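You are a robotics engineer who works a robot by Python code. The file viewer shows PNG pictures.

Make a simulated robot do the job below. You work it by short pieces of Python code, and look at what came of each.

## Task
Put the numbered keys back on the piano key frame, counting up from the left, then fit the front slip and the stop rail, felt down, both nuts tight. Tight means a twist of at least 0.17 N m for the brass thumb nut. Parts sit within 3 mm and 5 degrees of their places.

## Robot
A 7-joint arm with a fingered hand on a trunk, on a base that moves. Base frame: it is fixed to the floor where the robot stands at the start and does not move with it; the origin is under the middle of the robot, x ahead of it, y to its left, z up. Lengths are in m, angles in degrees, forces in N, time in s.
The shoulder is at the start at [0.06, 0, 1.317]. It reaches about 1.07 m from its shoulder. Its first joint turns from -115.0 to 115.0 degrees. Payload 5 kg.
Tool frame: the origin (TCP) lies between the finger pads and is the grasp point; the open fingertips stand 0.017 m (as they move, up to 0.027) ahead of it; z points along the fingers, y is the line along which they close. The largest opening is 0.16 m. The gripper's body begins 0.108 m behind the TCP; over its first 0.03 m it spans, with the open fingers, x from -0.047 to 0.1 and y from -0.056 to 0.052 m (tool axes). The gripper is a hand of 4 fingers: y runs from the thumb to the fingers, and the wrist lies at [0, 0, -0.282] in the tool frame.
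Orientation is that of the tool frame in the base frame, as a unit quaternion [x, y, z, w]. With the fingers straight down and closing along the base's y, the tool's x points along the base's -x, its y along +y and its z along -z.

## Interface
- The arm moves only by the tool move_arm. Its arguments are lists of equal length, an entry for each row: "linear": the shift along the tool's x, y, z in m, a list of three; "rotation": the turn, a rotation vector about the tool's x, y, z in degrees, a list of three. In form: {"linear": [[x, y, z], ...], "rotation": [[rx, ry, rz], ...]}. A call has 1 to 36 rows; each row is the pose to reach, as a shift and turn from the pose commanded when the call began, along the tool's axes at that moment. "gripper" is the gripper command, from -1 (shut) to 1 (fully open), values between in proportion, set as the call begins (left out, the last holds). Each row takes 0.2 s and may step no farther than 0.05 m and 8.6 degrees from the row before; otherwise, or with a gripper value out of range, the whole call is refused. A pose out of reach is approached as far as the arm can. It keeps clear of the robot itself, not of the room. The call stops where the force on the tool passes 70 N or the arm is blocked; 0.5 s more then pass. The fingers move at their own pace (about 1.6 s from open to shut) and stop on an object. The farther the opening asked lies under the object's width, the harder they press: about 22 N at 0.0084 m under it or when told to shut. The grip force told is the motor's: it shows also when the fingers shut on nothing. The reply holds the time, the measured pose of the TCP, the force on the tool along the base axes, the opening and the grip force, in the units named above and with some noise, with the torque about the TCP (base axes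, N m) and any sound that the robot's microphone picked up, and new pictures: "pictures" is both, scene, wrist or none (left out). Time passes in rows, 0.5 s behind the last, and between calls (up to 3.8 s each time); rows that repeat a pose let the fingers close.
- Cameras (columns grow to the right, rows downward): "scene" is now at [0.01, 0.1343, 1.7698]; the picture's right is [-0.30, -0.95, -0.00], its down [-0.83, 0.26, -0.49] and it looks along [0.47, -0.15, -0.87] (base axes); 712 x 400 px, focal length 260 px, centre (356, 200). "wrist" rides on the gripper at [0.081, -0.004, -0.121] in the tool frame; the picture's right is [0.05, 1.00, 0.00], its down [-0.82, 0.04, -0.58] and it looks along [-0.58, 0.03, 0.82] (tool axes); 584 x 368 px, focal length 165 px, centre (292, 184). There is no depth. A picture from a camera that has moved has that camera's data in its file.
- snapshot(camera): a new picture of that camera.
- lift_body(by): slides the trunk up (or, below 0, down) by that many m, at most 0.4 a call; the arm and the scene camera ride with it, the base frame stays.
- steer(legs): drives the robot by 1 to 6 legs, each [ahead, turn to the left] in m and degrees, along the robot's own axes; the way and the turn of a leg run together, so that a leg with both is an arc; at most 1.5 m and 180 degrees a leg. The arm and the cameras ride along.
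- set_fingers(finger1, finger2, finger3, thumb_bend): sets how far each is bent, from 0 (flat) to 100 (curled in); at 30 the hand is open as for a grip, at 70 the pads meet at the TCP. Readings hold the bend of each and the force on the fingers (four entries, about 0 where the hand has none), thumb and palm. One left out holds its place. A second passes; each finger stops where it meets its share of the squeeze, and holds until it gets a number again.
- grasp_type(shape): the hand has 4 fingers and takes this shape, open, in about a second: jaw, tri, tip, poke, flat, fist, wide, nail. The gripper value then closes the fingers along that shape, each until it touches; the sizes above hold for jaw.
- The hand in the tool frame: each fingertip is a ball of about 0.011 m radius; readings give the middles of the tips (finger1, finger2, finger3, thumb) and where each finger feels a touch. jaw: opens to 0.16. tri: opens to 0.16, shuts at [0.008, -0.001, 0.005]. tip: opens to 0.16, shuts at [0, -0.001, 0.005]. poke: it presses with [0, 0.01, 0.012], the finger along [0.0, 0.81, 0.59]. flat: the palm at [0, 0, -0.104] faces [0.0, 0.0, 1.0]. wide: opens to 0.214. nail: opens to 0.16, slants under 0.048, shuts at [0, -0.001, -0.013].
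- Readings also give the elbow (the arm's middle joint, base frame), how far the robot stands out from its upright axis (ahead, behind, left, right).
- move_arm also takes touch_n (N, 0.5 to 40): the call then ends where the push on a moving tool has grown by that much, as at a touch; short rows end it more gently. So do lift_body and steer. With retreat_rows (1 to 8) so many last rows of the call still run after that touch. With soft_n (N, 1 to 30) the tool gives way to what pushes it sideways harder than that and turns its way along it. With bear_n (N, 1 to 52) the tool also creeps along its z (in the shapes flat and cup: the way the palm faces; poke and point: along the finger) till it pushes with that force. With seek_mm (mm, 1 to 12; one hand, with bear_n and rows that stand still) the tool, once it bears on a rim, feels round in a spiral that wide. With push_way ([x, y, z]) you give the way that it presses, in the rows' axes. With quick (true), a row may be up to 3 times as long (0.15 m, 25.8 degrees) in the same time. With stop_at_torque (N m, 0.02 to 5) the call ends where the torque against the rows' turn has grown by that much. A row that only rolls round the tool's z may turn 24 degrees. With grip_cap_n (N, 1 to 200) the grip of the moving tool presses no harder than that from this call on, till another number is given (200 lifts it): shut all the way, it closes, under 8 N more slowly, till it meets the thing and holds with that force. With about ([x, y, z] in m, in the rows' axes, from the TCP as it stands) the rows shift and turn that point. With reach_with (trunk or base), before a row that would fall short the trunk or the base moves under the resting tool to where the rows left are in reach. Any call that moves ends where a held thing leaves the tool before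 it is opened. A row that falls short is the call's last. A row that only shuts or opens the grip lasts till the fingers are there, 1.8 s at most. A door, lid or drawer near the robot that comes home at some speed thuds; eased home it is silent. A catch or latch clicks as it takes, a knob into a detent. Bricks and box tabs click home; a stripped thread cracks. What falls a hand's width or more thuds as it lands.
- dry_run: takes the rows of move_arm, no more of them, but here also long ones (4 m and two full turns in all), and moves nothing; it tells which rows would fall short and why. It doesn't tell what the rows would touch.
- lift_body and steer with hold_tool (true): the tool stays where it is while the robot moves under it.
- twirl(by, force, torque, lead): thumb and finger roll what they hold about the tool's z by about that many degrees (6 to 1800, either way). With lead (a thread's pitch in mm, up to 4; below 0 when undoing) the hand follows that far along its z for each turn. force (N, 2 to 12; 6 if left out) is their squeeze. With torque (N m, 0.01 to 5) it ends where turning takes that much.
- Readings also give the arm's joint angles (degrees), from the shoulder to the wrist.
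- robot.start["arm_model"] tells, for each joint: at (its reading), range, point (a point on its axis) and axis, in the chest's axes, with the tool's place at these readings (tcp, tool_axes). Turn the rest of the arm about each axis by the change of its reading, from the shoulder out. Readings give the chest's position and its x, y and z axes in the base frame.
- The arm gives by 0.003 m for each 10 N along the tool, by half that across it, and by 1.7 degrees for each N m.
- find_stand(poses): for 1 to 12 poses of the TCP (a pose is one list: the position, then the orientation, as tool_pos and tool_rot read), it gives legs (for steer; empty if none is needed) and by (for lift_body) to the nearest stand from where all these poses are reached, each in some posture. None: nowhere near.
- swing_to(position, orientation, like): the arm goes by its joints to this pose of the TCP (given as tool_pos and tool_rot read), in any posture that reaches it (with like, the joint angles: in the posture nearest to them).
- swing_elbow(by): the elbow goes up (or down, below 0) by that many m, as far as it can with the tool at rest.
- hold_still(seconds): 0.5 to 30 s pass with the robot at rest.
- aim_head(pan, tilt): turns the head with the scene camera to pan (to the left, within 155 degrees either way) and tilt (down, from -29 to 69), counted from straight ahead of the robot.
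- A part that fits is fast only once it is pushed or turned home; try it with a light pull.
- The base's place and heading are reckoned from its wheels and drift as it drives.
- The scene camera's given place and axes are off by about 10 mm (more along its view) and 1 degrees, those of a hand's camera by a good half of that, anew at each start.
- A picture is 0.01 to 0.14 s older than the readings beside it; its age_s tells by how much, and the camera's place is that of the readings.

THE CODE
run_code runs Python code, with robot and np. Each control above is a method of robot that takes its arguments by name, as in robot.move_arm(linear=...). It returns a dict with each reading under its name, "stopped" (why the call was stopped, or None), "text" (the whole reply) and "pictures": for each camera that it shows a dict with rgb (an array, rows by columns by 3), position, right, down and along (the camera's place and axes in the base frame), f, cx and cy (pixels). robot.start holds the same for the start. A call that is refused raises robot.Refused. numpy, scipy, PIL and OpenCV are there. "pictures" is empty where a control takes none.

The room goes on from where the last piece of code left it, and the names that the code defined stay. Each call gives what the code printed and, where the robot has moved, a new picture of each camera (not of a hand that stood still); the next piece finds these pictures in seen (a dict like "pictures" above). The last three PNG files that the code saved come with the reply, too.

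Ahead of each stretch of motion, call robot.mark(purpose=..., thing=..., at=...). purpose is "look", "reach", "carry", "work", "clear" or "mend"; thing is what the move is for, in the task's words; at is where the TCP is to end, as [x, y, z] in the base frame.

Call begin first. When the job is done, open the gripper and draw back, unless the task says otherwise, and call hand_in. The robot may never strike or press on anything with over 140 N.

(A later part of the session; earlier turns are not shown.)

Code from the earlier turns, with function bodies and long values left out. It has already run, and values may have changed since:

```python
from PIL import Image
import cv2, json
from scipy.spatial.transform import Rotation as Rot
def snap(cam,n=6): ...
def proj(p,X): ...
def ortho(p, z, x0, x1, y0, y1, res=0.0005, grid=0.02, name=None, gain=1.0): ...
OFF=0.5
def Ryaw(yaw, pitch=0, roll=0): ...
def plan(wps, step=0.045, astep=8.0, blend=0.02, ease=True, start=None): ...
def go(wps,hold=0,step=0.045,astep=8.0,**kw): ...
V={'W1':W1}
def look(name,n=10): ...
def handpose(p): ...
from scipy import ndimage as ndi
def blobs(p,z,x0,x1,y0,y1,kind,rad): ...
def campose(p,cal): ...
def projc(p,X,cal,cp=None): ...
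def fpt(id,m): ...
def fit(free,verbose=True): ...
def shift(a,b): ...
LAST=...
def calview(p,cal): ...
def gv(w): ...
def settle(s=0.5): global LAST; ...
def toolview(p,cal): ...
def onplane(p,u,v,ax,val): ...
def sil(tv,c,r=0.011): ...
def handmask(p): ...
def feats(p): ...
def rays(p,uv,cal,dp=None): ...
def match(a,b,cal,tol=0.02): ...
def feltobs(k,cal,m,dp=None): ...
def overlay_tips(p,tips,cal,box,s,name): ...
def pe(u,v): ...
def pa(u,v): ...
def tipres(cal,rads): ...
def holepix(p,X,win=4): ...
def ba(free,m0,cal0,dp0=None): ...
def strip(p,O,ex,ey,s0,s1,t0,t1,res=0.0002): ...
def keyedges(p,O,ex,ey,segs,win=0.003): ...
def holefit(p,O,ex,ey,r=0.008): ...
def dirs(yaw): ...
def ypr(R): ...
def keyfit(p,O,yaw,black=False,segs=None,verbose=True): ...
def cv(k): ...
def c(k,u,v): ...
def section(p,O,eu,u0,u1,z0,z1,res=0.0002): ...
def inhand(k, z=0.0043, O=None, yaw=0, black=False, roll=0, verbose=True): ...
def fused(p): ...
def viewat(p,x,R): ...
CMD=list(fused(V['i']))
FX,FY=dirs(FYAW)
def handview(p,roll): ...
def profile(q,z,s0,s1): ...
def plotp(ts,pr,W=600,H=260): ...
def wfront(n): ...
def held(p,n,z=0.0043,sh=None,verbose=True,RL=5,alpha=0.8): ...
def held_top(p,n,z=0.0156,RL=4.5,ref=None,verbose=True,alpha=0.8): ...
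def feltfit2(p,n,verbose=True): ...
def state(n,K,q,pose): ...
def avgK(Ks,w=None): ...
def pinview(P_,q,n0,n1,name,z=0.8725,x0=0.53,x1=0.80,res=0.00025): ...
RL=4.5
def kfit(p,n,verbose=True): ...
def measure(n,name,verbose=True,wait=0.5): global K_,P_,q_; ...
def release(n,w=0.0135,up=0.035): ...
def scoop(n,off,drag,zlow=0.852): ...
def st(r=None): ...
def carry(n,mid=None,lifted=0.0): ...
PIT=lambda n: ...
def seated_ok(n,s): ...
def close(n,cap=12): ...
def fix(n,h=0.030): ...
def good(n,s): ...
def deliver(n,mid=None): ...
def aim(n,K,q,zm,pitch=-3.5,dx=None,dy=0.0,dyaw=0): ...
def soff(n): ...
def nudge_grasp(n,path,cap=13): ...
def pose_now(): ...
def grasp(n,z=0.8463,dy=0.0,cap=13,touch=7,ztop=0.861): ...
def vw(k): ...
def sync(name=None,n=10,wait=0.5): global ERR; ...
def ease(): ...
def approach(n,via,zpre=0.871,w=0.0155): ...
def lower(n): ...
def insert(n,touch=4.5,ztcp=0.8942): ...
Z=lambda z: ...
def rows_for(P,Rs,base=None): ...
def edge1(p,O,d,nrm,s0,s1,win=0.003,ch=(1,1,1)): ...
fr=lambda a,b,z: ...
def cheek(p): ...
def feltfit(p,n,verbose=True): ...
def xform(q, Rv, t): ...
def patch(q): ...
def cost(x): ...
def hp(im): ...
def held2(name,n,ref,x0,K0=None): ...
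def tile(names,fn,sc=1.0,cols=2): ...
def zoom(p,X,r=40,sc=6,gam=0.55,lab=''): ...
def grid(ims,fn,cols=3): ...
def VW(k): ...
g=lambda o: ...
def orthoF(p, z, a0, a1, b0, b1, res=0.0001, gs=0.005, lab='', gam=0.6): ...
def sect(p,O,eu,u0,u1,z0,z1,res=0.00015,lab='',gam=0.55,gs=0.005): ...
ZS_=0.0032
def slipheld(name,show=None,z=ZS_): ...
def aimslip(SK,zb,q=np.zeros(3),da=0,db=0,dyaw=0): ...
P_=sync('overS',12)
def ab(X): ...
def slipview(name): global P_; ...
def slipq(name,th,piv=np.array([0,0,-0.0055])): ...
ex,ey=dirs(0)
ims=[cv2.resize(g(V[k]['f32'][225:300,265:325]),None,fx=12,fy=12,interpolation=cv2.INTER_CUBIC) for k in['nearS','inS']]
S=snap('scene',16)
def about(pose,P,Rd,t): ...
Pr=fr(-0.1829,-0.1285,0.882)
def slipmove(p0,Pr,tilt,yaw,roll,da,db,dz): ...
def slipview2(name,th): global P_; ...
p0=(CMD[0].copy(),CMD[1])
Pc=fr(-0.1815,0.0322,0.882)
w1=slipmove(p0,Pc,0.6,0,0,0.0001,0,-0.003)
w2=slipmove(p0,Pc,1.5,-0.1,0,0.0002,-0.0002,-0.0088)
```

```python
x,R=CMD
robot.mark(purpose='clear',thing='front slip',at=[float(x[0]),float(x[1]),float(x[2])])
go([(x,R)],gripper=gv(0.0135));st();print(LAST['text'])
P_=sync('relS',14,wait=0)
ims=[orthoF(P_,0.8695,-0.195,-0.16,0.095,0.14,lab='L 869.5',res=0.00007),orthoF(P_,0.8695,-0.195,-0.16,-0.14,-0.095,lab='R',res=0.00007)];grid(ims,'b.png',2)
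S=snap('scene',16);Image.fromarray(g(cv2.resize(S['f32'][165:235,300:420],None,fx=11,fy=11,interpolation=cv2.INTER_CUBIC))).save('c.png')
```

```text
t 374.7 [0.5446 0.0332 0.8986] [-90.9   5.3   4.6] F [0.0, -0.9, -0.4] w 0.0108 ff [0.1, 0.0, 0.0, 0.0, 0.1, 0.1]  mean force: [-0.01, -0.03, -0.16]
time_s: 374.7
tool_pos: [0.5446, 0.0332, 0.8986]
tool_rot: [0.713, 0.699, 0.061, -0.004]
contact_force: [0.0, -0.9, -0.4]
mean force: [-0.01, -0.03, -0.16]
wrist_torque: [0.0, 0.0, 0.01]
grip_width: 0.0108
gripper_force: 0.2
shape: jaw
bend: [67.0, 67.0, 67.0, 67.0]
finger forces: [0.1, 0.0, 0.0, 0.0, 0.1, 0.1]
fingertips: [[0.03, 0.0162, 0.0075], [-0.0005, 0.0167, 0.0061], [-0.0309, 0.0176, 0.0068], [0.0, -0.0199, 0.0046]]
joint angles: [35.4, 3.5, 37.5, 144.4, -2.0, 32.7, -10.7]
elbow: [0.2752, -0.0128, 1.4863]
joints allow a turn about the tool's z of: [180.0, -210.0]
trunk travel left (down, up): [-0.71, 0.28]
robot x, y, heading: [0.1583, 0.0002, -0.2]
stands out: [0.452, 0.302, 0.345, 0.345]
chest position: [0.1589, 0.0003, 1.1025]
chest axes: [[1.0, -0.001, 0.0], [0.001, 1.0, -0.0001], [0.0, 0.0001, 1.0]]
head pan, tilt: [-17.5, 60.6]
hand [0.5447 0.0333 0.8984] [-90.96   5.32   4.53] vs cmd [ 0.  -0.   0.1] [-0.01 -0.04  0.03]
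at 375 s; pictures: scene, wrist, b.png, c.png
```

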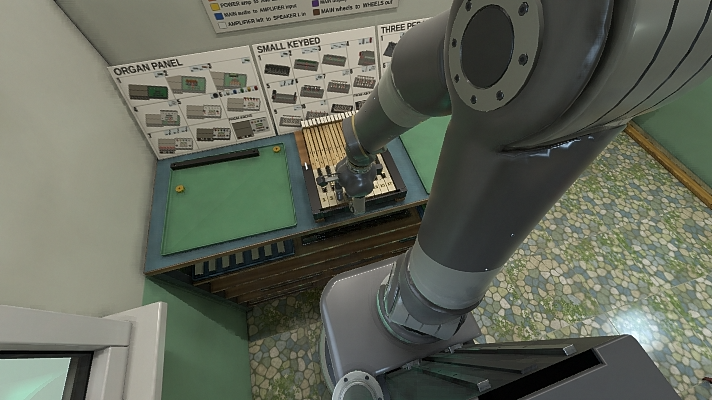

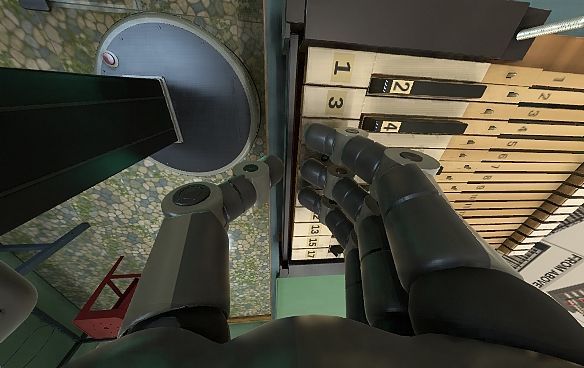

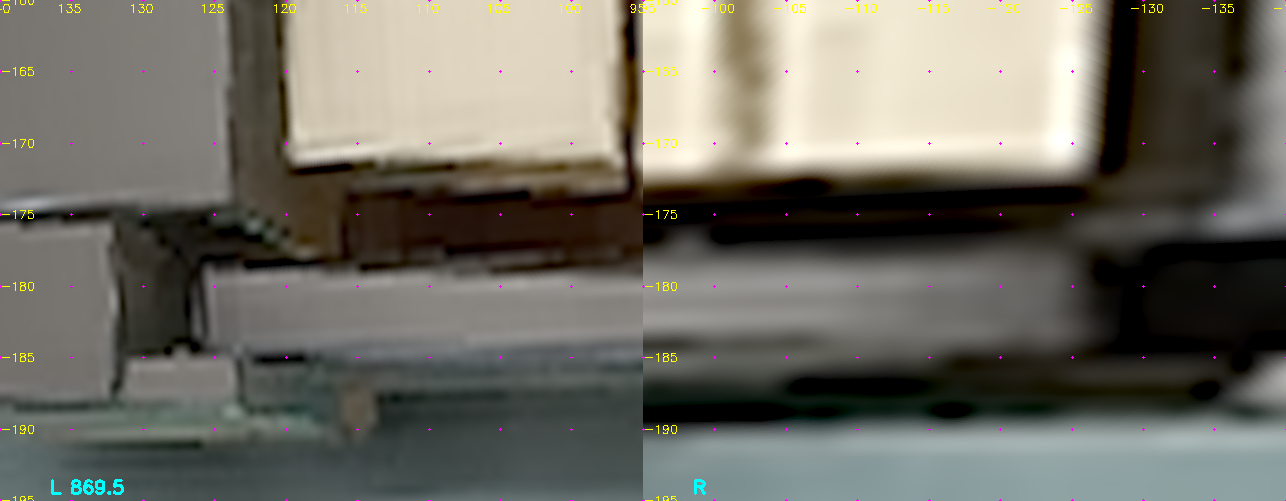

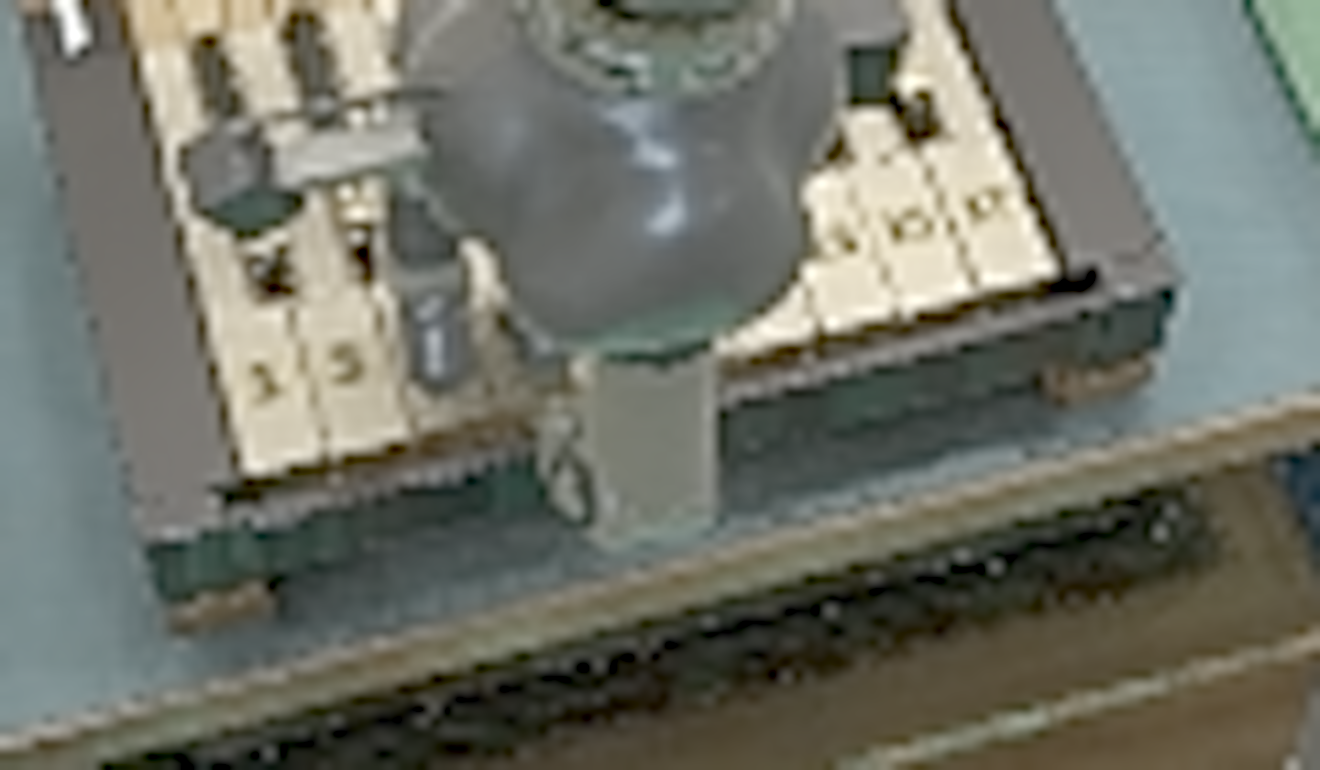

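```python
tile(['pre12','grip12','pre16','pre4','out17','e'],'a.png',1.25)
ims=[ortho(VW(k),0.8415,0.835,0.925,0.19,0.61,0.0003,0.01,None,1.8) for k in['pre12','pre4','pre16','e']];grid(ims,'b.png',1)
```

```text
at 375 s; pictures: a.png, b.png
```

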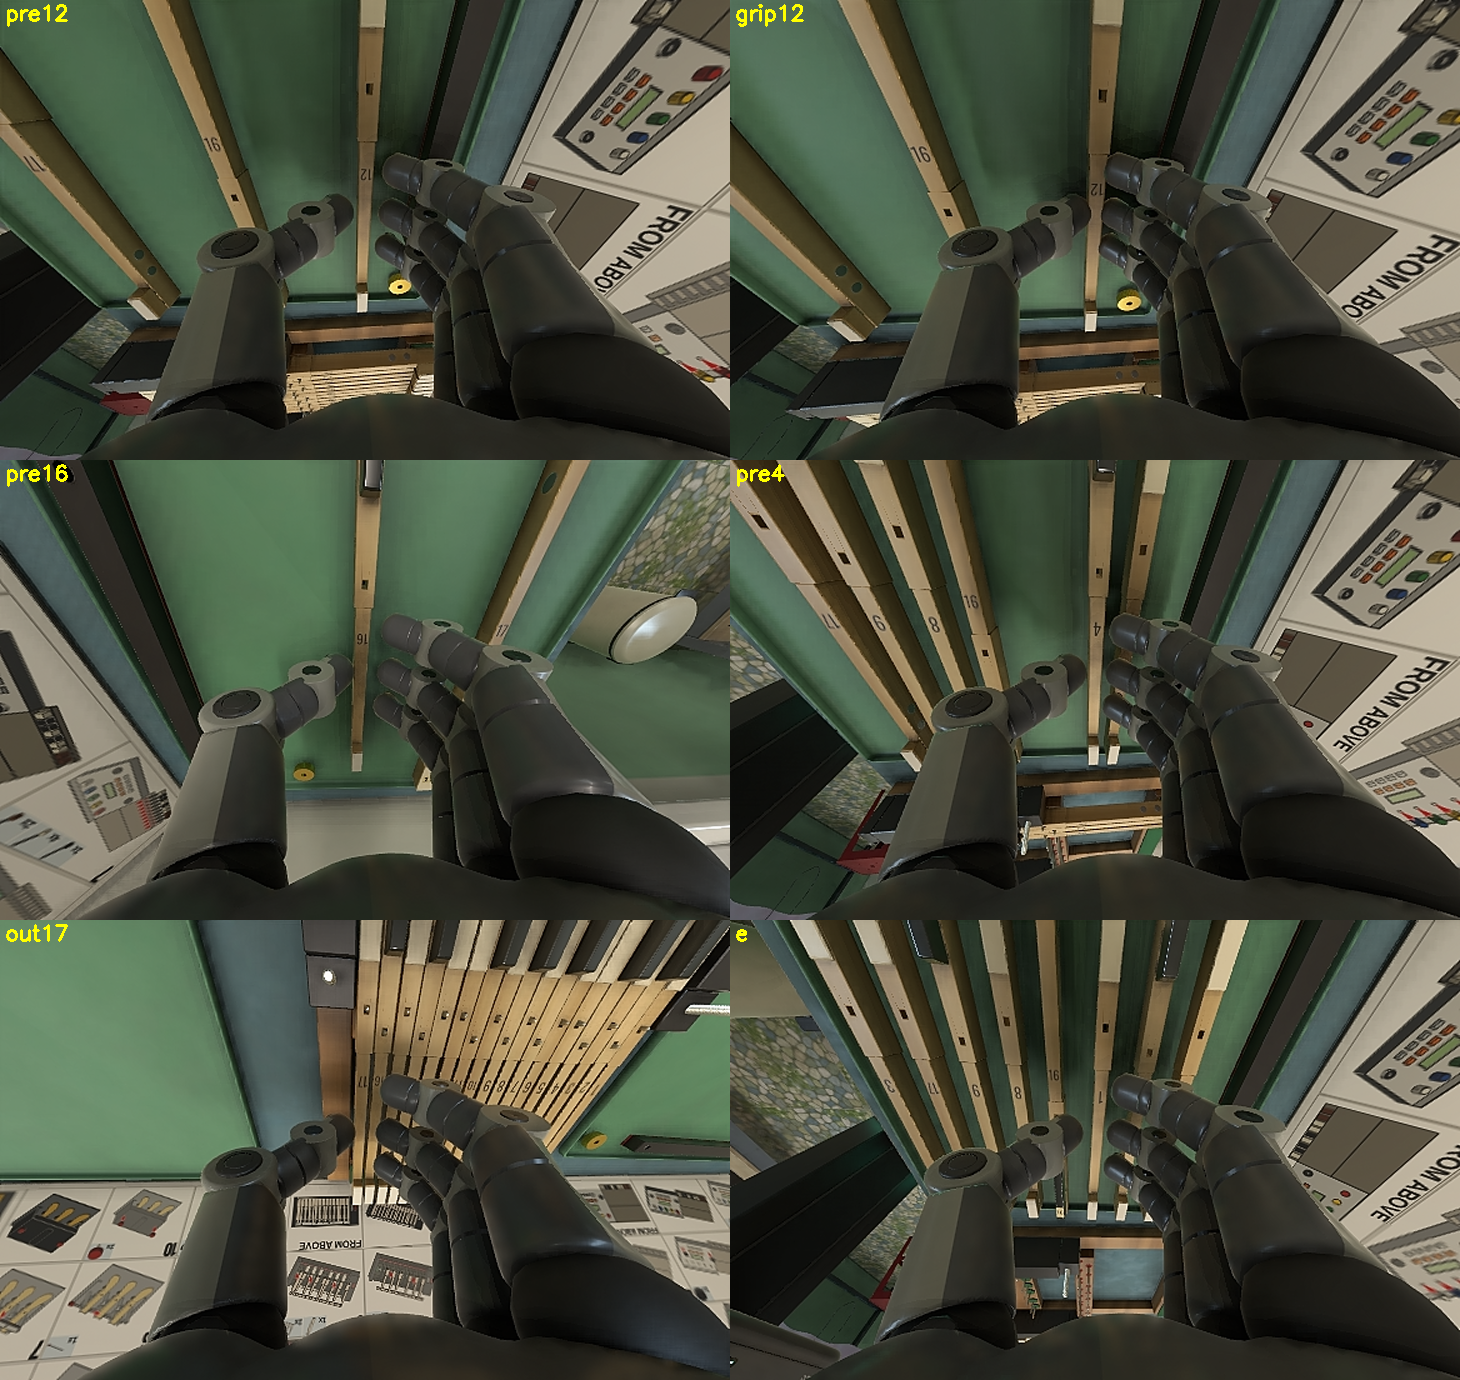

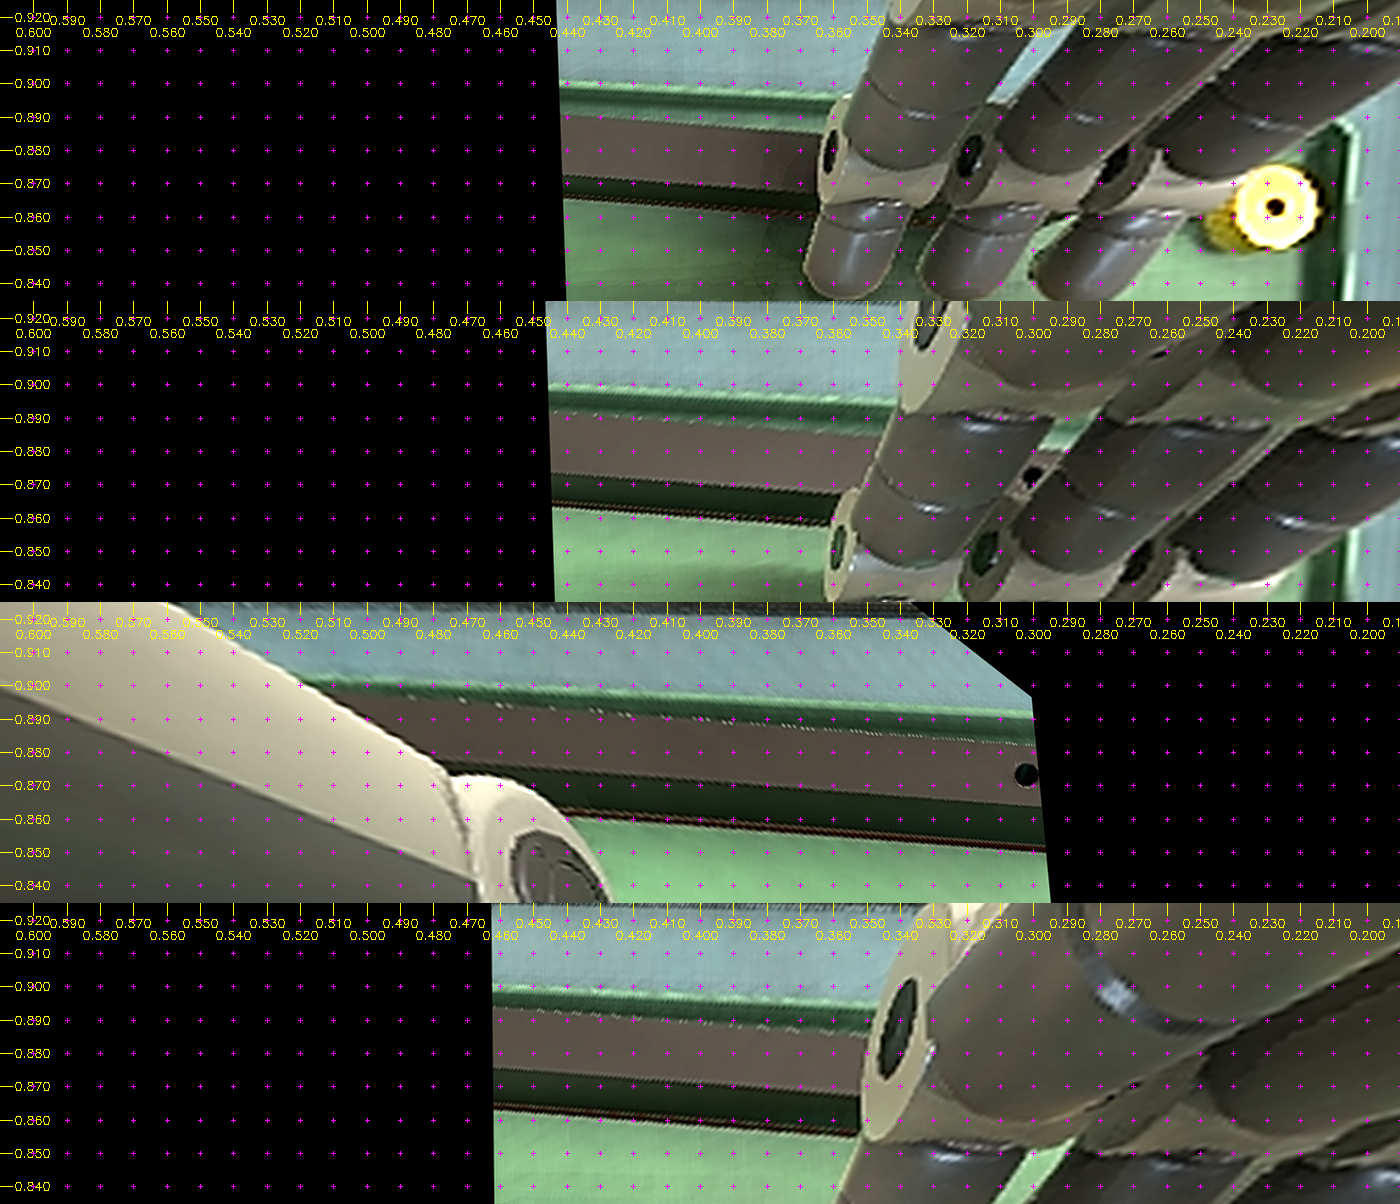

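```python
ur=dirs(87.2)[0];ur=np.array([np.cos(np.radians(87.2)),np.sin(np.radians(87.2)),0]);nr=np.array([ur[1],-ur[0],0])  # nr ~ +x
C0=np.array([0.880,0.435,0])
# edge profiles across the rail at y~0.40 from several cameras
import itertools
for k in['pre12','grip12','pre4','e','pre8','pre16','pre9','pre17']:
    p=VW(k);O=C0+ur*-0.03+[0,0,0.8415]
    ss,ts,im,ok=strip(p,O,ur,nr,-0.015,0.015,-0.04,0.04,0.0001)
    pr=np.log(np.clip(im,0,None)+10).mean(0);gd=np.linalg.norm(ndi.gaussian_filter1d(pr,3,axis=0,order=1),axis=1)
    pk=[i for i in range(3,len(ts)-3) if gd[i]==gd[max(0,i-8):i+9].max() and gd[i]>0.012]
    c=p['position'];print(k,np.round([(c-O)@nr,c[2]-0.8415],4),[(round(ts[i]*1000,1),round(gd[i],2)) for i in pk])
ims=[sect(VW(k),C0-nr*0.009,ur,-0.17,0.17,0.815,0.85,res=0.00025,lab=k,gs=0.01) for k in['out17','out8','out3','pre16','d2']];grid(ims,'a.png',1)
def reach(pos,R):
    L,Rr=rows_for([np.array(pos)],[R]);return robot.dry_run(linear=L,rotation=Rr)['text'].split('\n')[0][:150]
for y in[0.435,0.46,0.48]:
    for rl in[4.5,9]: print(y,rl,reach((0.881+(y-0.435)*0.049,y,0.85),Ryaw(-92.8,0,rl)))
for x in[0.86,0.85]: print(x,reach((x,0.48,0.846),Ryaw(-92.8,0,4.5)))
```

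```text
pre12 [-0.0683  0.143 ] [(np.float64(-15.5), np.float32(0.17)), (np.float64(-13.9), np.float32(0.04)), (np.float64(-8.6), np.float32(0.16)), (np.float64(9.5), np.float32(0.06)), (np.float64(13.7), np.float32(0.05)), (np.float64(16.2), np.float32(0.03)), (np.float64(18.4), np.float32(0.12)), (np.float64(20.7), np.float32(0.03))]
grip12 [-0.0691  0.1232] [(np.float64(-15.9), np.float32(0.19)), (np.float64(-14.2), np.float32(0.08)), (np.float64(-7.8), np.float32(0.16)), (np.float64(10.3), np.float32(0.02)), (np.float64(13.8), np.float32(0.04)), (np.float64(16.3), np.float32(0.03)), (np.float64(18.4), np.float32(0.12)), (np.float64(20.6), np.float32(0.03))]
pre4 [-0.0988  0.1513] [(np.float64(-17.9), np.float32(0.27)), (np.float64(-7.9), np.float32(0.14)), (np.float64(10.1), np.float32(0.02)), (np.float64(11.5), np.float32(0.04)), (np.float64(12.9), np.float32(0.04)), (np.float64(14.4), np.float32(0.02)), (np.float64(15.8), np.float32(0.01)), (np.float64(17.7), np.float32(0.11)), (np.float64(20.0), np.float32(0.02))]
e [-0.1327  0.1686] [(np.float64(-19.6), np.float32(0.27)), (np.float64(-17.2), np.float32(0.12)), (np.float64(-7.2), np.float32(0.14)), (np.float64(11.7), np.float32(0.08)), (np.float64(14.9), np.float32(0.02)), (np.float64(17.2), np.float32(0.1)), (np.float64(19.5), np.float32(0.02))]
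pre8 [-0.2095  0.151 ] [(np.float64(-29.0), np.float32(0.25)), (np.float64(-27.4), np.float32(0.12)), (np.float64(-25.6), np.float32(0.1)), (np.float64(-6.6), np.float32(0.09)), (np.float64(11.7), np.float32(0.1)), (np.float64(15.1), np.float32(0.02)), (np.float64(32.4), np.float32(0.02)), (np.float64(35.0), np.float32(0.14)), (np.float64(37.8), np.float32(0.05)), (np.float64(39.2), np.float32(0.08))]
pre16 [-0.1294  0.1478] [(np.float64(-20.1), np.float32(0.25)), (np.float64(-18.9), np.float32(0.17)), (np.float64(-17.7), np.float32(0.14)), (np.float64(-6.6), np.float32(0.12)), (np.float64(12.0), np.float32(0.07)), (np.float64(17.0), np.float32(0.08)), (np.float64(19.3), np.float32(0.02))]
pre9 [-0.2445  0.1493] [(np.float64(-32.8), np.float32(0.26)), (np.float64(-31.4), np.float32(0.1)), (np.float64(-29.0), np.float32(0.12)), (np.float64(-6.4), np.float32(0.09)), (np.float64(11.6), np.float32(0.15)), (np.float64(13.4), np.float32(0.04)), (np.float64(23.0), np.float32(0.01)), (np.float64(27.4), np.float32(0.02)), (np.float64(30.5), np.float32(0.12)), (np.float64(31.9), np.float32(0.05)), (np.float64(35.4), np.float32(0.03)), (np.float64(36.9), np.float32(0.04))]
pre17 [-0.2709  0.1484] [(np.float64(-35.1), np.float32(0.26)), (np.float64(-33.3), np.float32(0.11)), (np.float64(-30.9), np.float32(0.13)), (np.float64(-29.5), np.float32(0.08)), (np.float64(-7.4), np.float32(0.02)), (np.float64(-5.5), np.float32(0.08)), (np.float64(10.6), np.float32(0.02)), (np.float64(12.4), np.float32(0.05)), (np.float64(14.8), np.float32(0.02)), (np.float64(20.9), np.float32(0.01)), (np.float64(24.9), np.float32(0.01)), (np.float64(28.1), np.float32(0.07)), (np.float64(29.5), np.float32(0.03)), (np.float64(33.5), np.float32(0.01)), (np.float64(39.1), np.float32(0.01))]
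0.435 4.5 every row is in reach
0.435 9 every row is in reach
0.46 4.5 would fall short: row 1 (row 1: the arm is stretched; short by 0.007 m and 0.0 degrees; no clear posture reaches the last pose from here; it does with
0.46 9 every row is in reach
0.48 4.5 would fall short: row 1 (row 1: the arm is stretched; short by 0.021 m and 0.0 degrees; no clear posture reaches the last pose from here; it does with
0.48 9 would fall short: row 1 (row 1: the arm is stretched; short by 0.003 m and 0.0 degrees; no clear posture reaches the last pose from here; it does with
0.86 every row is in reach
0.85 every row is in reach
at 375 s; pictures: scene, wrist, a.png
```

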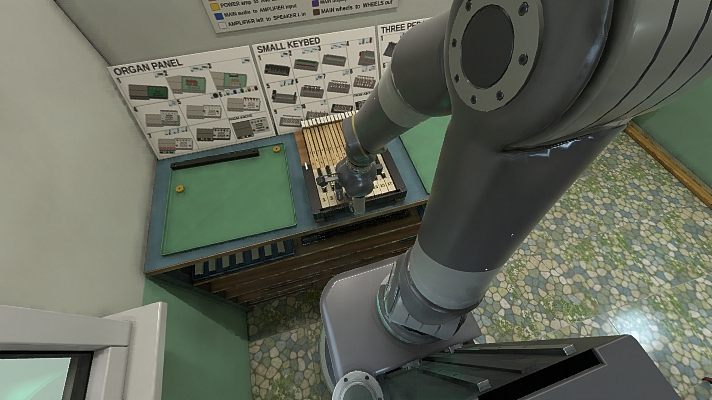

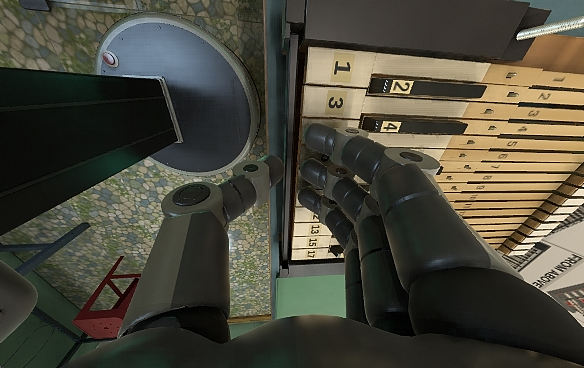

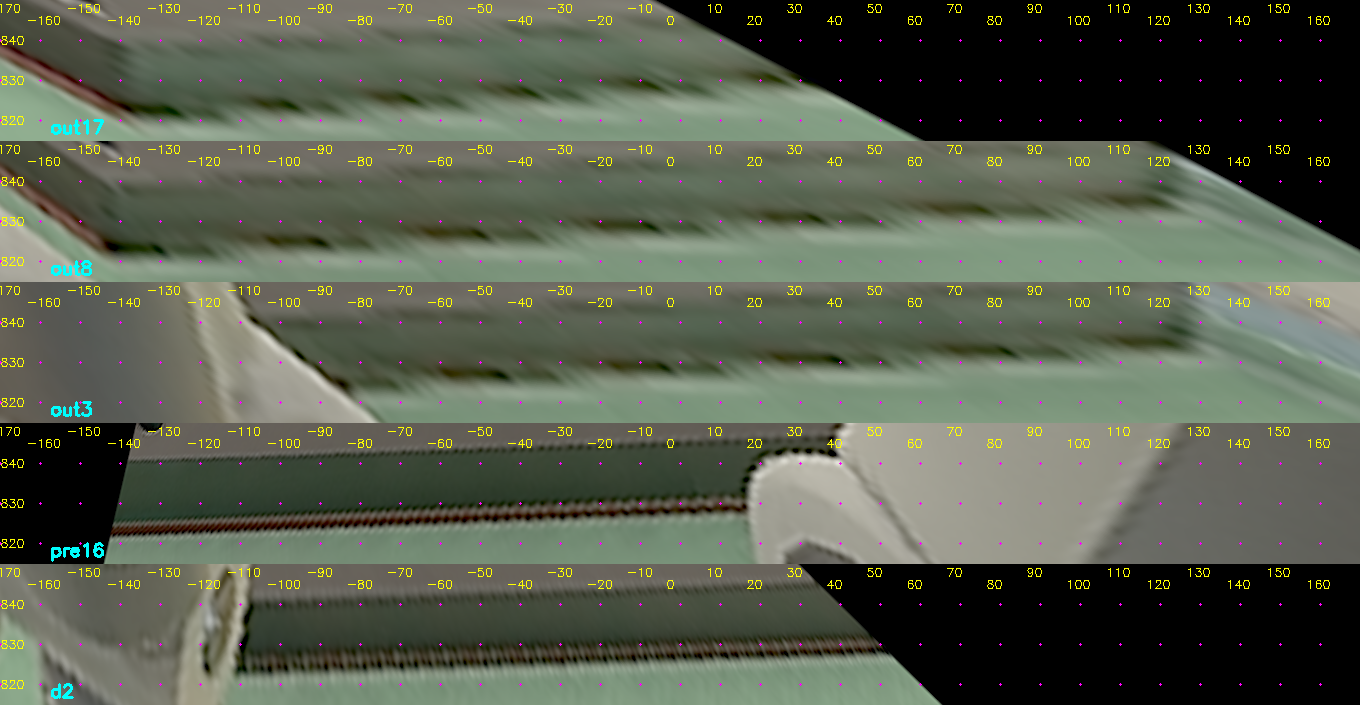

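```python
pa,pb=VW('pre12'),VW('e')
sift=cv2.SIFT_create()
def feats(p):
    im=cv2.resize(cv2.cvtColor(np.clip(p['f32'],0,255).astype(np.uint8),cv2.COLOR_RGB2GRAY),None,fx=2,fy=2,interpolation=cv2.INTER_CUBIC)
    mk=np.zeros_like(im);mk[:560,860:]=255
    k,d=sift.detectAndCompute(im,mk);return np.array([x.pt for x in k])/2-0.25+OFF,d
ka,da=feats(pa);kb,db=feats(pb)
ms=[m_[0] for m_ in cv2.BFMatcher().knnMatch(da,db,k=2) if m_[0].distance<0.7*m_[1].distance]
def ray(p,uv): d=np.array(p['along'])+np.array(p['right'])*(uv[0]-p['cx'])/p['f']+np.array(p['down'])*(uv[1]-p['cy'])/p['f'];return d/np.linalg.norm(d)
def tri2(obs):
    A=np.zeros((3,3));b=np.zeros(3)
    for p,uv in obs:
        d=ray(p,uv);Mx=np.eye(3)-np.outer(d,d);A+=Mx;b+=Mx@p['position']
    X=np.linalg.solve(A,b);return X,max(np.linalg.norm(proj(p,X)-uv) for p,uv in obs)
pts=[tri2([(pa,ka[m_.queryIdx]),(pb,kb[m_.trainIdx])]) for m_ in ms];pts=np.array([X for X,e in pts if e<1.5 and X[0]>0.92]);print(np.round(pts,3))
c=np.linalg.lstsq(np.c_[np.ones(len(pts)),pts[:,1]-0.46,pts[:,2]-0.885],pts[:,0],rcond=None)[0];print(c)
```

```text
[[0.949 0.353 0.85 ]
 [0.953 0.348 0.85 ]
 [0.951 0.383 0.849]
 [0.951 0.381 0.851]
 [0.951 0.381 0.851]
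 [0.953 0.381 0.852]
 [0.955 0.382 0.854]
 [0.955 0.381 0.859]
 [0.961 0.354 0.873]
 [0.954 0.38  0.864]
 [0.962 0.354 0.873]
 [0.955 0.386 0.859]
 [0.957 0.39  0.855]
 [0.957 0.383 0.86 ]
 [0.964 0.354 0.874]
 [0.967 0.354 0.871]
 [0.958 0.383 0.861]
 [0.959 0.38  0.863]
 [0.957 0.392 0.859]
 [0.958 0.397 0.857]
 [0.958 0.399 0.856]
 [0.982 0.297 0.904]
 [0.961 0.391 0.862]
 [0.98  0.306 0.902]
 [0.954 0.37  0.883]
 [0.961 0.37  0.878]
 [0.959 0.4   0.86 ]
 [0.973 0.364 0.871]
 [0.967 0.383 0.864]
 [0.98  0.309 0.904]
 [0.983 0.304 0.905]
 [0.984 0.301 0.907]
 [0.964 0.368 0.878]
 [0.983 0.306 0.904]
 [0.96  0.401 0.861]
 [0.962 0.392 0.865]
 [0.965 0.368 0.879]
 [0.981 0.312 0.902]
 [0.981 0.312 0.902]
 [0.957 0.42  0.851]
 [0.964 0.378 0.873]
 [0.959 0.406 0.859]
 [0.96  0.407 0.858]
 [0.96  0.401 0.862]
 [0.982 0.31  0.905]
 [0.964 0.38  0.873]
 [0.964 0.377 0.875]
 [0.962 0.39  0.868]
 [0.963 0.377 0.876]
 [0.982 0.309 0.906]
 [0.962 0.394 0.866]
 [0.962 0.394 0.866]
 [0.977 0.319 0.904]
 [0.963 0.377 0.877]
 [0.981 0.315 0.904]
 [0.982 0.311 0.906]
 [0.961 0.405 0.861]
 [0.982 0.316 0.903]
 [0.96  0.41  0.859]
 [0.98  0.319 0.904]
 [0.965 0.378 0.876]
 [0.983 0.311 0.908]
 [0.979 0.318 0.906]
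 [0.979 0.318 0.906]
 [0.966 0.374 0.879]
 [0.966 0.374 0.879]
 [0.964 0.375 0.88 ]
 [0.989 0.306 0.906]
 [0.963 0.389 0.872]
 [0.965 0.377 0.879]
 [0.977 0.325 0.904]
 [0.984 0.313 0.906]
 [0.964 0.379 0.878]
 [0.964 0.379 0.878]
 [0.967 0.368 0.883]
 [0.978 0.326 0.903]
 [0.978 0.326 0.903]
 [0.981 0.319 0.906]
 [0.965 0.39  0.871]
 [0.964 0.403 0.863]
 [0.964 0.389 0.873]
 [0.972 0.301 0.926]
 [0.993 0.305 0.907]
 [0.978 0.328 0.904]
 [0.978 0.328 0.904]
 [0.961 0.406 0.864]
 [0.961 0.411 0.862]
 [0.963 0.4   0.866]
 [0.982 0.317 0.908]
 [0.982 0.317 0.908]
 [0.964 0.404 0.865]
 [0.963 0.403 0.866]
 [0.956 0.37  0.894]
 [0.978 0.328 0.905]
 [0.978 0.328 0.905]
 [0.966 0.377 0.881]
 [0.962 0.412 0.861]
 [0.962 0.412 0.861]
 [0.967 0.379 0.88 ]
 [0.966 0.379 0.88 ]
 [0.966 0.378 0.881]
 [0.962 0.412 0.862]
 [0.957 0.435 0.85 ]
 [0.984 0.323 0.905]
 [0.978 0.329 0.905]
 [0.967 0.381 0.878]
 [0.976 0.334 0.904]
 [0.979 0.327 0.906]
 [0.957 0.432 0.853]
 [0.963 0.405 0.867]
 [0.964 0.394 0.874]
 [0.966 0.356 0.898]
 [0.976 0.336 0.905]
 [0.98  0.329 0.906]
 [0.981 0.33  0.905]
 [0.967 0.383 0.881]
 [0.983 0.33  0.903]
 [0.966 0.392 0.875]
 [0.985 0.319 0.91 ]
 [0.964 0.408 0.866]
 [0.98  0.327 0.909]
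 [0.98  0.327 0.909]
 [0.984 0.322 0.909]
 [0.964 0.407 0.868]
 [0.976 0.336 0.907]
 [0.976 0.336 0.907]
 [0.98  0.329 0.907]
 [0.98  0.329 0.907]
 [0.959 0.436 0.852]
 [0.964 0.413 0.864]
 [0.982 0.332 0.905]
 [0.958 0.434 0.855]
 [0.976 0.336 0.908]
 [0.976 0.336 0.908]
 [0.959 0.436 0.853]
 [0.958 0.437 0.853]
 [0.981 0.33  0.908]
 [0.967 0.388 0.88 ]
 [0.966 0.408 0.867]
 [0.966 0.408 0.867]
 [0.992 0.301 0.92 ]
 [0.965 0.412 0.865]
 [0.992 0.303 0.919]
 [0.992 0.303 0.919]
 [0.978 0.334 0.91 ]
 [0.971 0.343 0.909]
 [0.989 0.302 0.924]
 [0.993 0.302 0.921]
 [0.959 0.434 0.856]
 [0.993 0.303 0.92 ]
 [0.973 0.346 0.905]
 [0.967 0.397 0.877]
 [0.971 0.344 0.91 ]
 [0.995 0.303 0.922]
 [0.995 0.303 0.922]
 [0.995 0.303 0.922]
 [1.302 0.212 0.775]
 [1.401 0.176 0.733]]
[ 0.8728 -0.974  -1.28  ]
at 375 s; pictures: none, as the robot has not moved
```

```python
def ray(p,u,v=None):
    if v is None: u,v=u
    d=np.array(p['along'])+np.array(p['right'])*(u-p['cx'])/p['f']+np.array(p['down'])*(v-p['cy'])/p['f'];return d/np.linalg.norm(d)
yr=-94.1;RH=8.0;R=Ryaw(yr,0,RH);G=np.array([0.879,0.458,0.885])
x0_,R0_=CMD
wp=[(x0_+[0,0,0.02],R0_,0.015),((0.58,0.08,0.955),Ryaw(-91.5,2,5)),((0.85,0.43,0.935),R),((G[0],G[1],0.90),R,0.03),(G,R,0.015)]
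P,Rs=plan(wp+[((G[0]+0.003,G[1],0.852),R)],0.045,8.0);L,Rr=rows_for(P,Rs);t=robot.dry_run(linear=L,rotation=Rr)['text'];print(t)
if t.startswith('every'):
    robot.mark(purpose='reach',thing='stop rail',at=[float(G[0]),float(G[1]),0.854])
    go(wp,gripper=gv(0.028));st();P_=sync('preR',12);print(LAST['fingertips'])
    ortho(P_,0.843,0.84,0.93,0.26,0.61,0.00025,0.01,'a.png',1.8)
```

```text
every row is in reach
fingertips at the last pose, as now bent (base frame): [[0.902, 0.487, 0.85], [0.9, 0.457, 0.85], [0.898, 0.428, 0.85], [0.863, 0.46, 0.847]]
t 378.4 [0.88   0.4578 0.8882] [-94.2   0.1   7.9] F [-0.8, 0.5, -0.4] w 0.0278 ff [0.1, 0.0, 0.0, 0.0, 0.1, 0.0]  
hand [0.8798 0.4571 0.8881] [-94.23   0.17   8.03] vs cmd [ 0.8 -0.9  3.1] [-0.13  0.17  0.03]
[[0.0301, 0.0252, 0.0062], [-0.0008, 0.0252, 0.0071], [-0.0304, 0.0251, 0.007], [0.0005, -0.0272, 0.0039]]
at 379 s; pictures: scene, wrist, a.png
```

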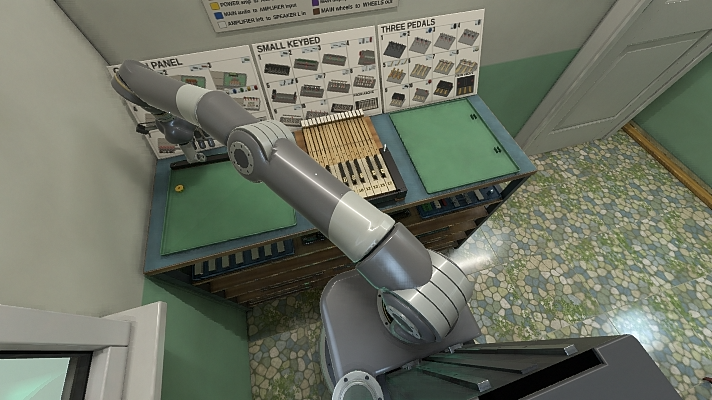

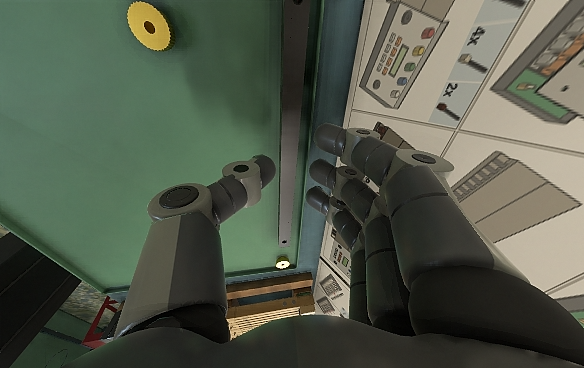

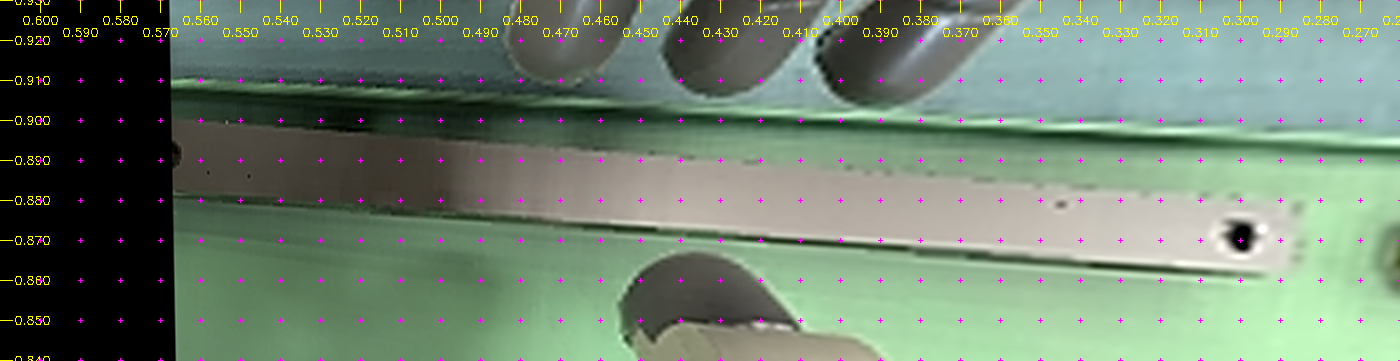

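```python
ease()
yr=-94.3;exr,eyr=dirs(yr);G=np.array([0.8792,0.4575,0.0])
robot.mark(purpose='work',thing='stop rail',at=[0.853,0.48,0.8465])
path=[(0,0,0.866,8,0.006),(0,0,0.8538,8,0.004),(-0.004,0,0.8530,8,0.004),(-0.008,0,0.8517,8,0.004),(-0.015,0,0.8495,7.3,0.004),(-0.024,0,0.8478,6,0.005),(-0.034,0,0.847,4.8,0.005),(-0.030,-0.004,0.847,4.5,0.005),(-0.0258,-0.0225,0.8465,4.5,0.005)]
wps=[(G+eyr*a+exr*b+Z(z),Ryaw(yr,0,rl),stp) for a,b,z,rl,stp in path]
P,Rs=plan(wps,0.005,8);L,Rr=rows_for(P,Rs);t=robot.dry_run(linear=L,rotation=Rr)['text'];print(len(P),t)
if t.startswith('every'):
    go(wps,step=0.005,touch_n=9);st();P_=sync('scR',12)
    ortho(P_,0.843,0.82,0.92,0.26,0.61,0.00025,0.01,'a.png',1.8)
```

```text
20 every row is in reach
fingertips at the last pose, as now bent (base frame): [[0.883, 0.511, 0.843], [0.881, 0.481, 0.843], [0.878, 0.451, 0.843], [0.829, 0.485, 0.842]]
t 383.5 [0.855  0.4834 0.8478] [-94.4  -0.1   4.8] F [-0.5, -0.1, 1.3] w 0.0279 ff [0.0, 0.0, 0.0, 0.0, 0.1, 0.0]  
hand [0.8547 0.4823 0.8473] [-94.36  -0.21   4.85] vs cmd [-0.4  0.5  0.8] [-0.06 -0.21  0.35]
at 384 s; pictures: scene, wrist, a.png
```

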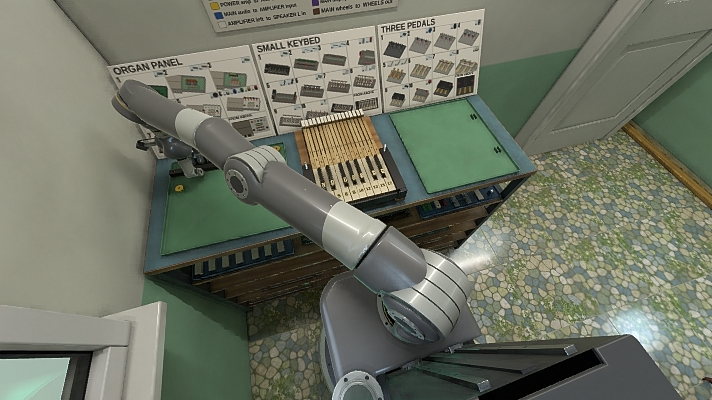

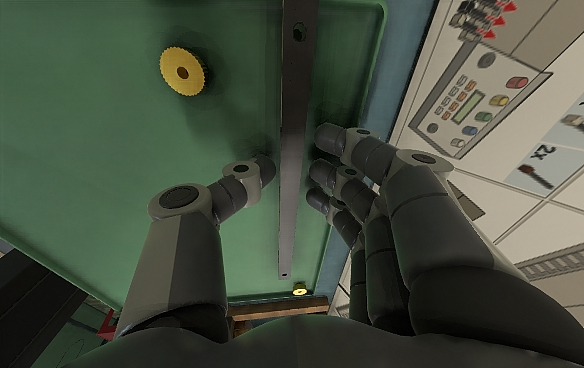

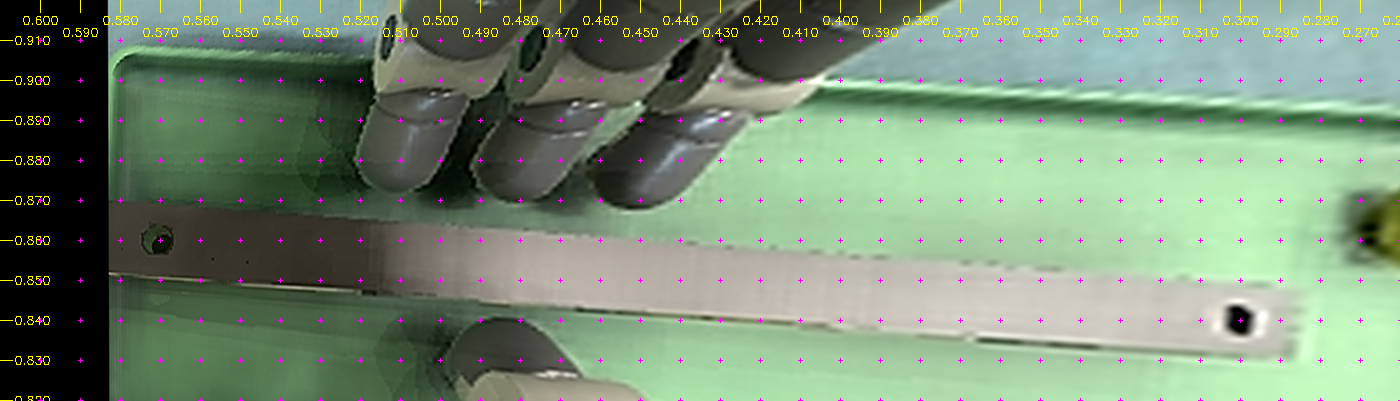

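```python
robot.mark(purpose='reach',thing='stop rail',at=[0.854,0.482,0.846])
x,R=CMD
go([(x+[-0.0004,0,-0.0012],Ryaw(-94.25,0,RL))],hold=1,gripper=-1,grip_cap_n=18)
if LAST['finger forces'][4]<10: settle()
st();P_=sync('gripR',14,wait=0);print(LAST['fingertips'])
q=handview(V['gripR'],RL);ex,ey=dirs(0);ZR_=CMD[0][2]-0.843;print(ZR_)
im=strip(q,np.array([0,0,-ZR_]),ex,ey,-0.105,0.205,-0.02,0.02)[2];Image.fromarray(np.rot90(g(im))).save('a.png')
im=strip(q,np.array([0,0,-ZR_]),ex,ey,-0.103,-0.075,-0.014,0.014,0.00004)[2];Image.fromarray(np.rot90(g(im*1.5))).save('b.png')
```

```text
t 385.5 [0.855  0.4839 0.8464] [-94.2   0.4   4.3] F [0.4, -0.7, -0.4] w 0.0141 ff [4.9, 5.5, 4.8, 0.0, 15.4, 0.0]  mean force: [-0.5, 0.04, -0.31] touch: [[0.0299, 0.0067, 0.0055], [-0.0004, 0.0071, 0.0064], [-0.0298, 0.0066, 0.0061], [0.0004, -0.0114, 0.0046]]
hand [0.855  0.4827 0.8468] [-94.31   0.35   4.38] vs cmd [0.7 0.4 0.7] [-0.06  0.35 -0.12]
[[0.0305, 0.016, 0.006], [0.0, 0.0152, 0.0061], [-0.0302, 0.0149, 0.006], [-0.0003, -0.0199, 0.0036]]
0.003822171723312784
at 386 s; pictures: scene, wrist, a.png, b.png
```

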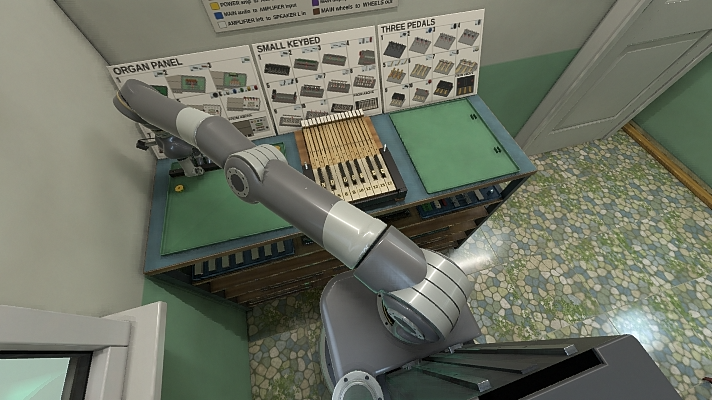

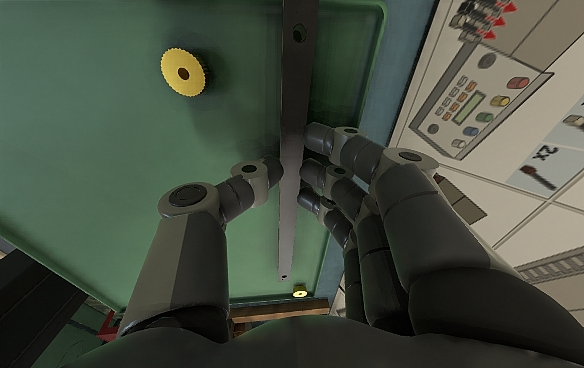

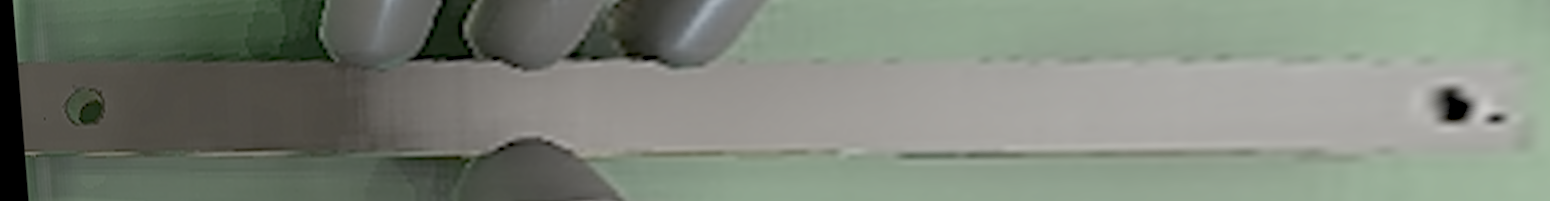

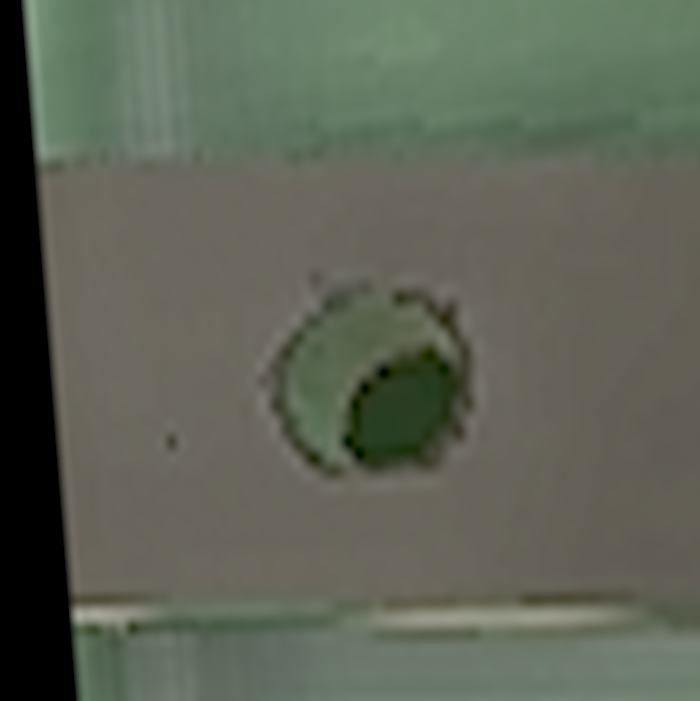

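```python
RHT=0.0185
x,R=CMD;x=x.copy();RT=Ryaw(-91.1,0,RL);T=np.array([0.7265,0.0462,0.9348])
wp=[(x+[-0.001,-0.001,0.012],Ryaw(-94.3,0.2,RL),0.006),(x+[-0.008,-0.008,0.05],Ryaw(-94.2,0,RL),0.02),((0.825,0.43,0.945),Ryaw(-93.5,0,RL),0.035),((0.79,0.30,0.962),Ryaw(-92.5,0,RL),0.04),((0.745,0.09,0.955),RT,0.035),(T+[0.008,0.004,0.008],RT,0.015),(T,RT,0.005)]
P,Rs=plan(wp,0.045,8);L,Rr=rows_for(P,Rs);t=robot.dry_run(linear=L,rotation=Rr)['text'];print(len(P),t)
if t.startswith('every'):
    robot.mark(purpose='carry',thing='stop rail',at=[0.712,0.046,0.908])
    go(wp);st();P_=sync('overR',16)
    q=handview(V['overR'],RL)
    im=strip(q,np.array([0,0,-ZR_]),ex,ey,-0.105,0.205,-0.03,0.02)[2];Image.fromarray(np.rot90(g(im))).save('a.png')
```

```text
21 every row is in reach
fingertips at the last pose, as now bent (base frame): [[0.744, 0.076, 0.931], [0.743, 0.046, 0.931], [0.742, 0.016, 0.931], [0.708, 0.047, 0.93]]
t 390.2 [0.7261 0.0461 0.9364] [-91.   -0.    4.3] F [0.1, -0.7, -0.2] w 0.0141 ff [4.7, 5.1, 5.0, 0.0, 15.0, 0.0]  touch: [[0.03, 0.0083, 0.0055], [-0.0007, 0.007, 0.0058], [-0.03, 0.0065, 0.0061], [0.0004, -0.011, 0.0033]]
hand [0.7271 0.046  0.9362] [-91.07  -0.24   4.28] vs cmd [ 0.6 -0.2  1.4] [ 0.03 -0.24 -0.22]
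at 391 s; pictures: scene, wrist, a.png
```

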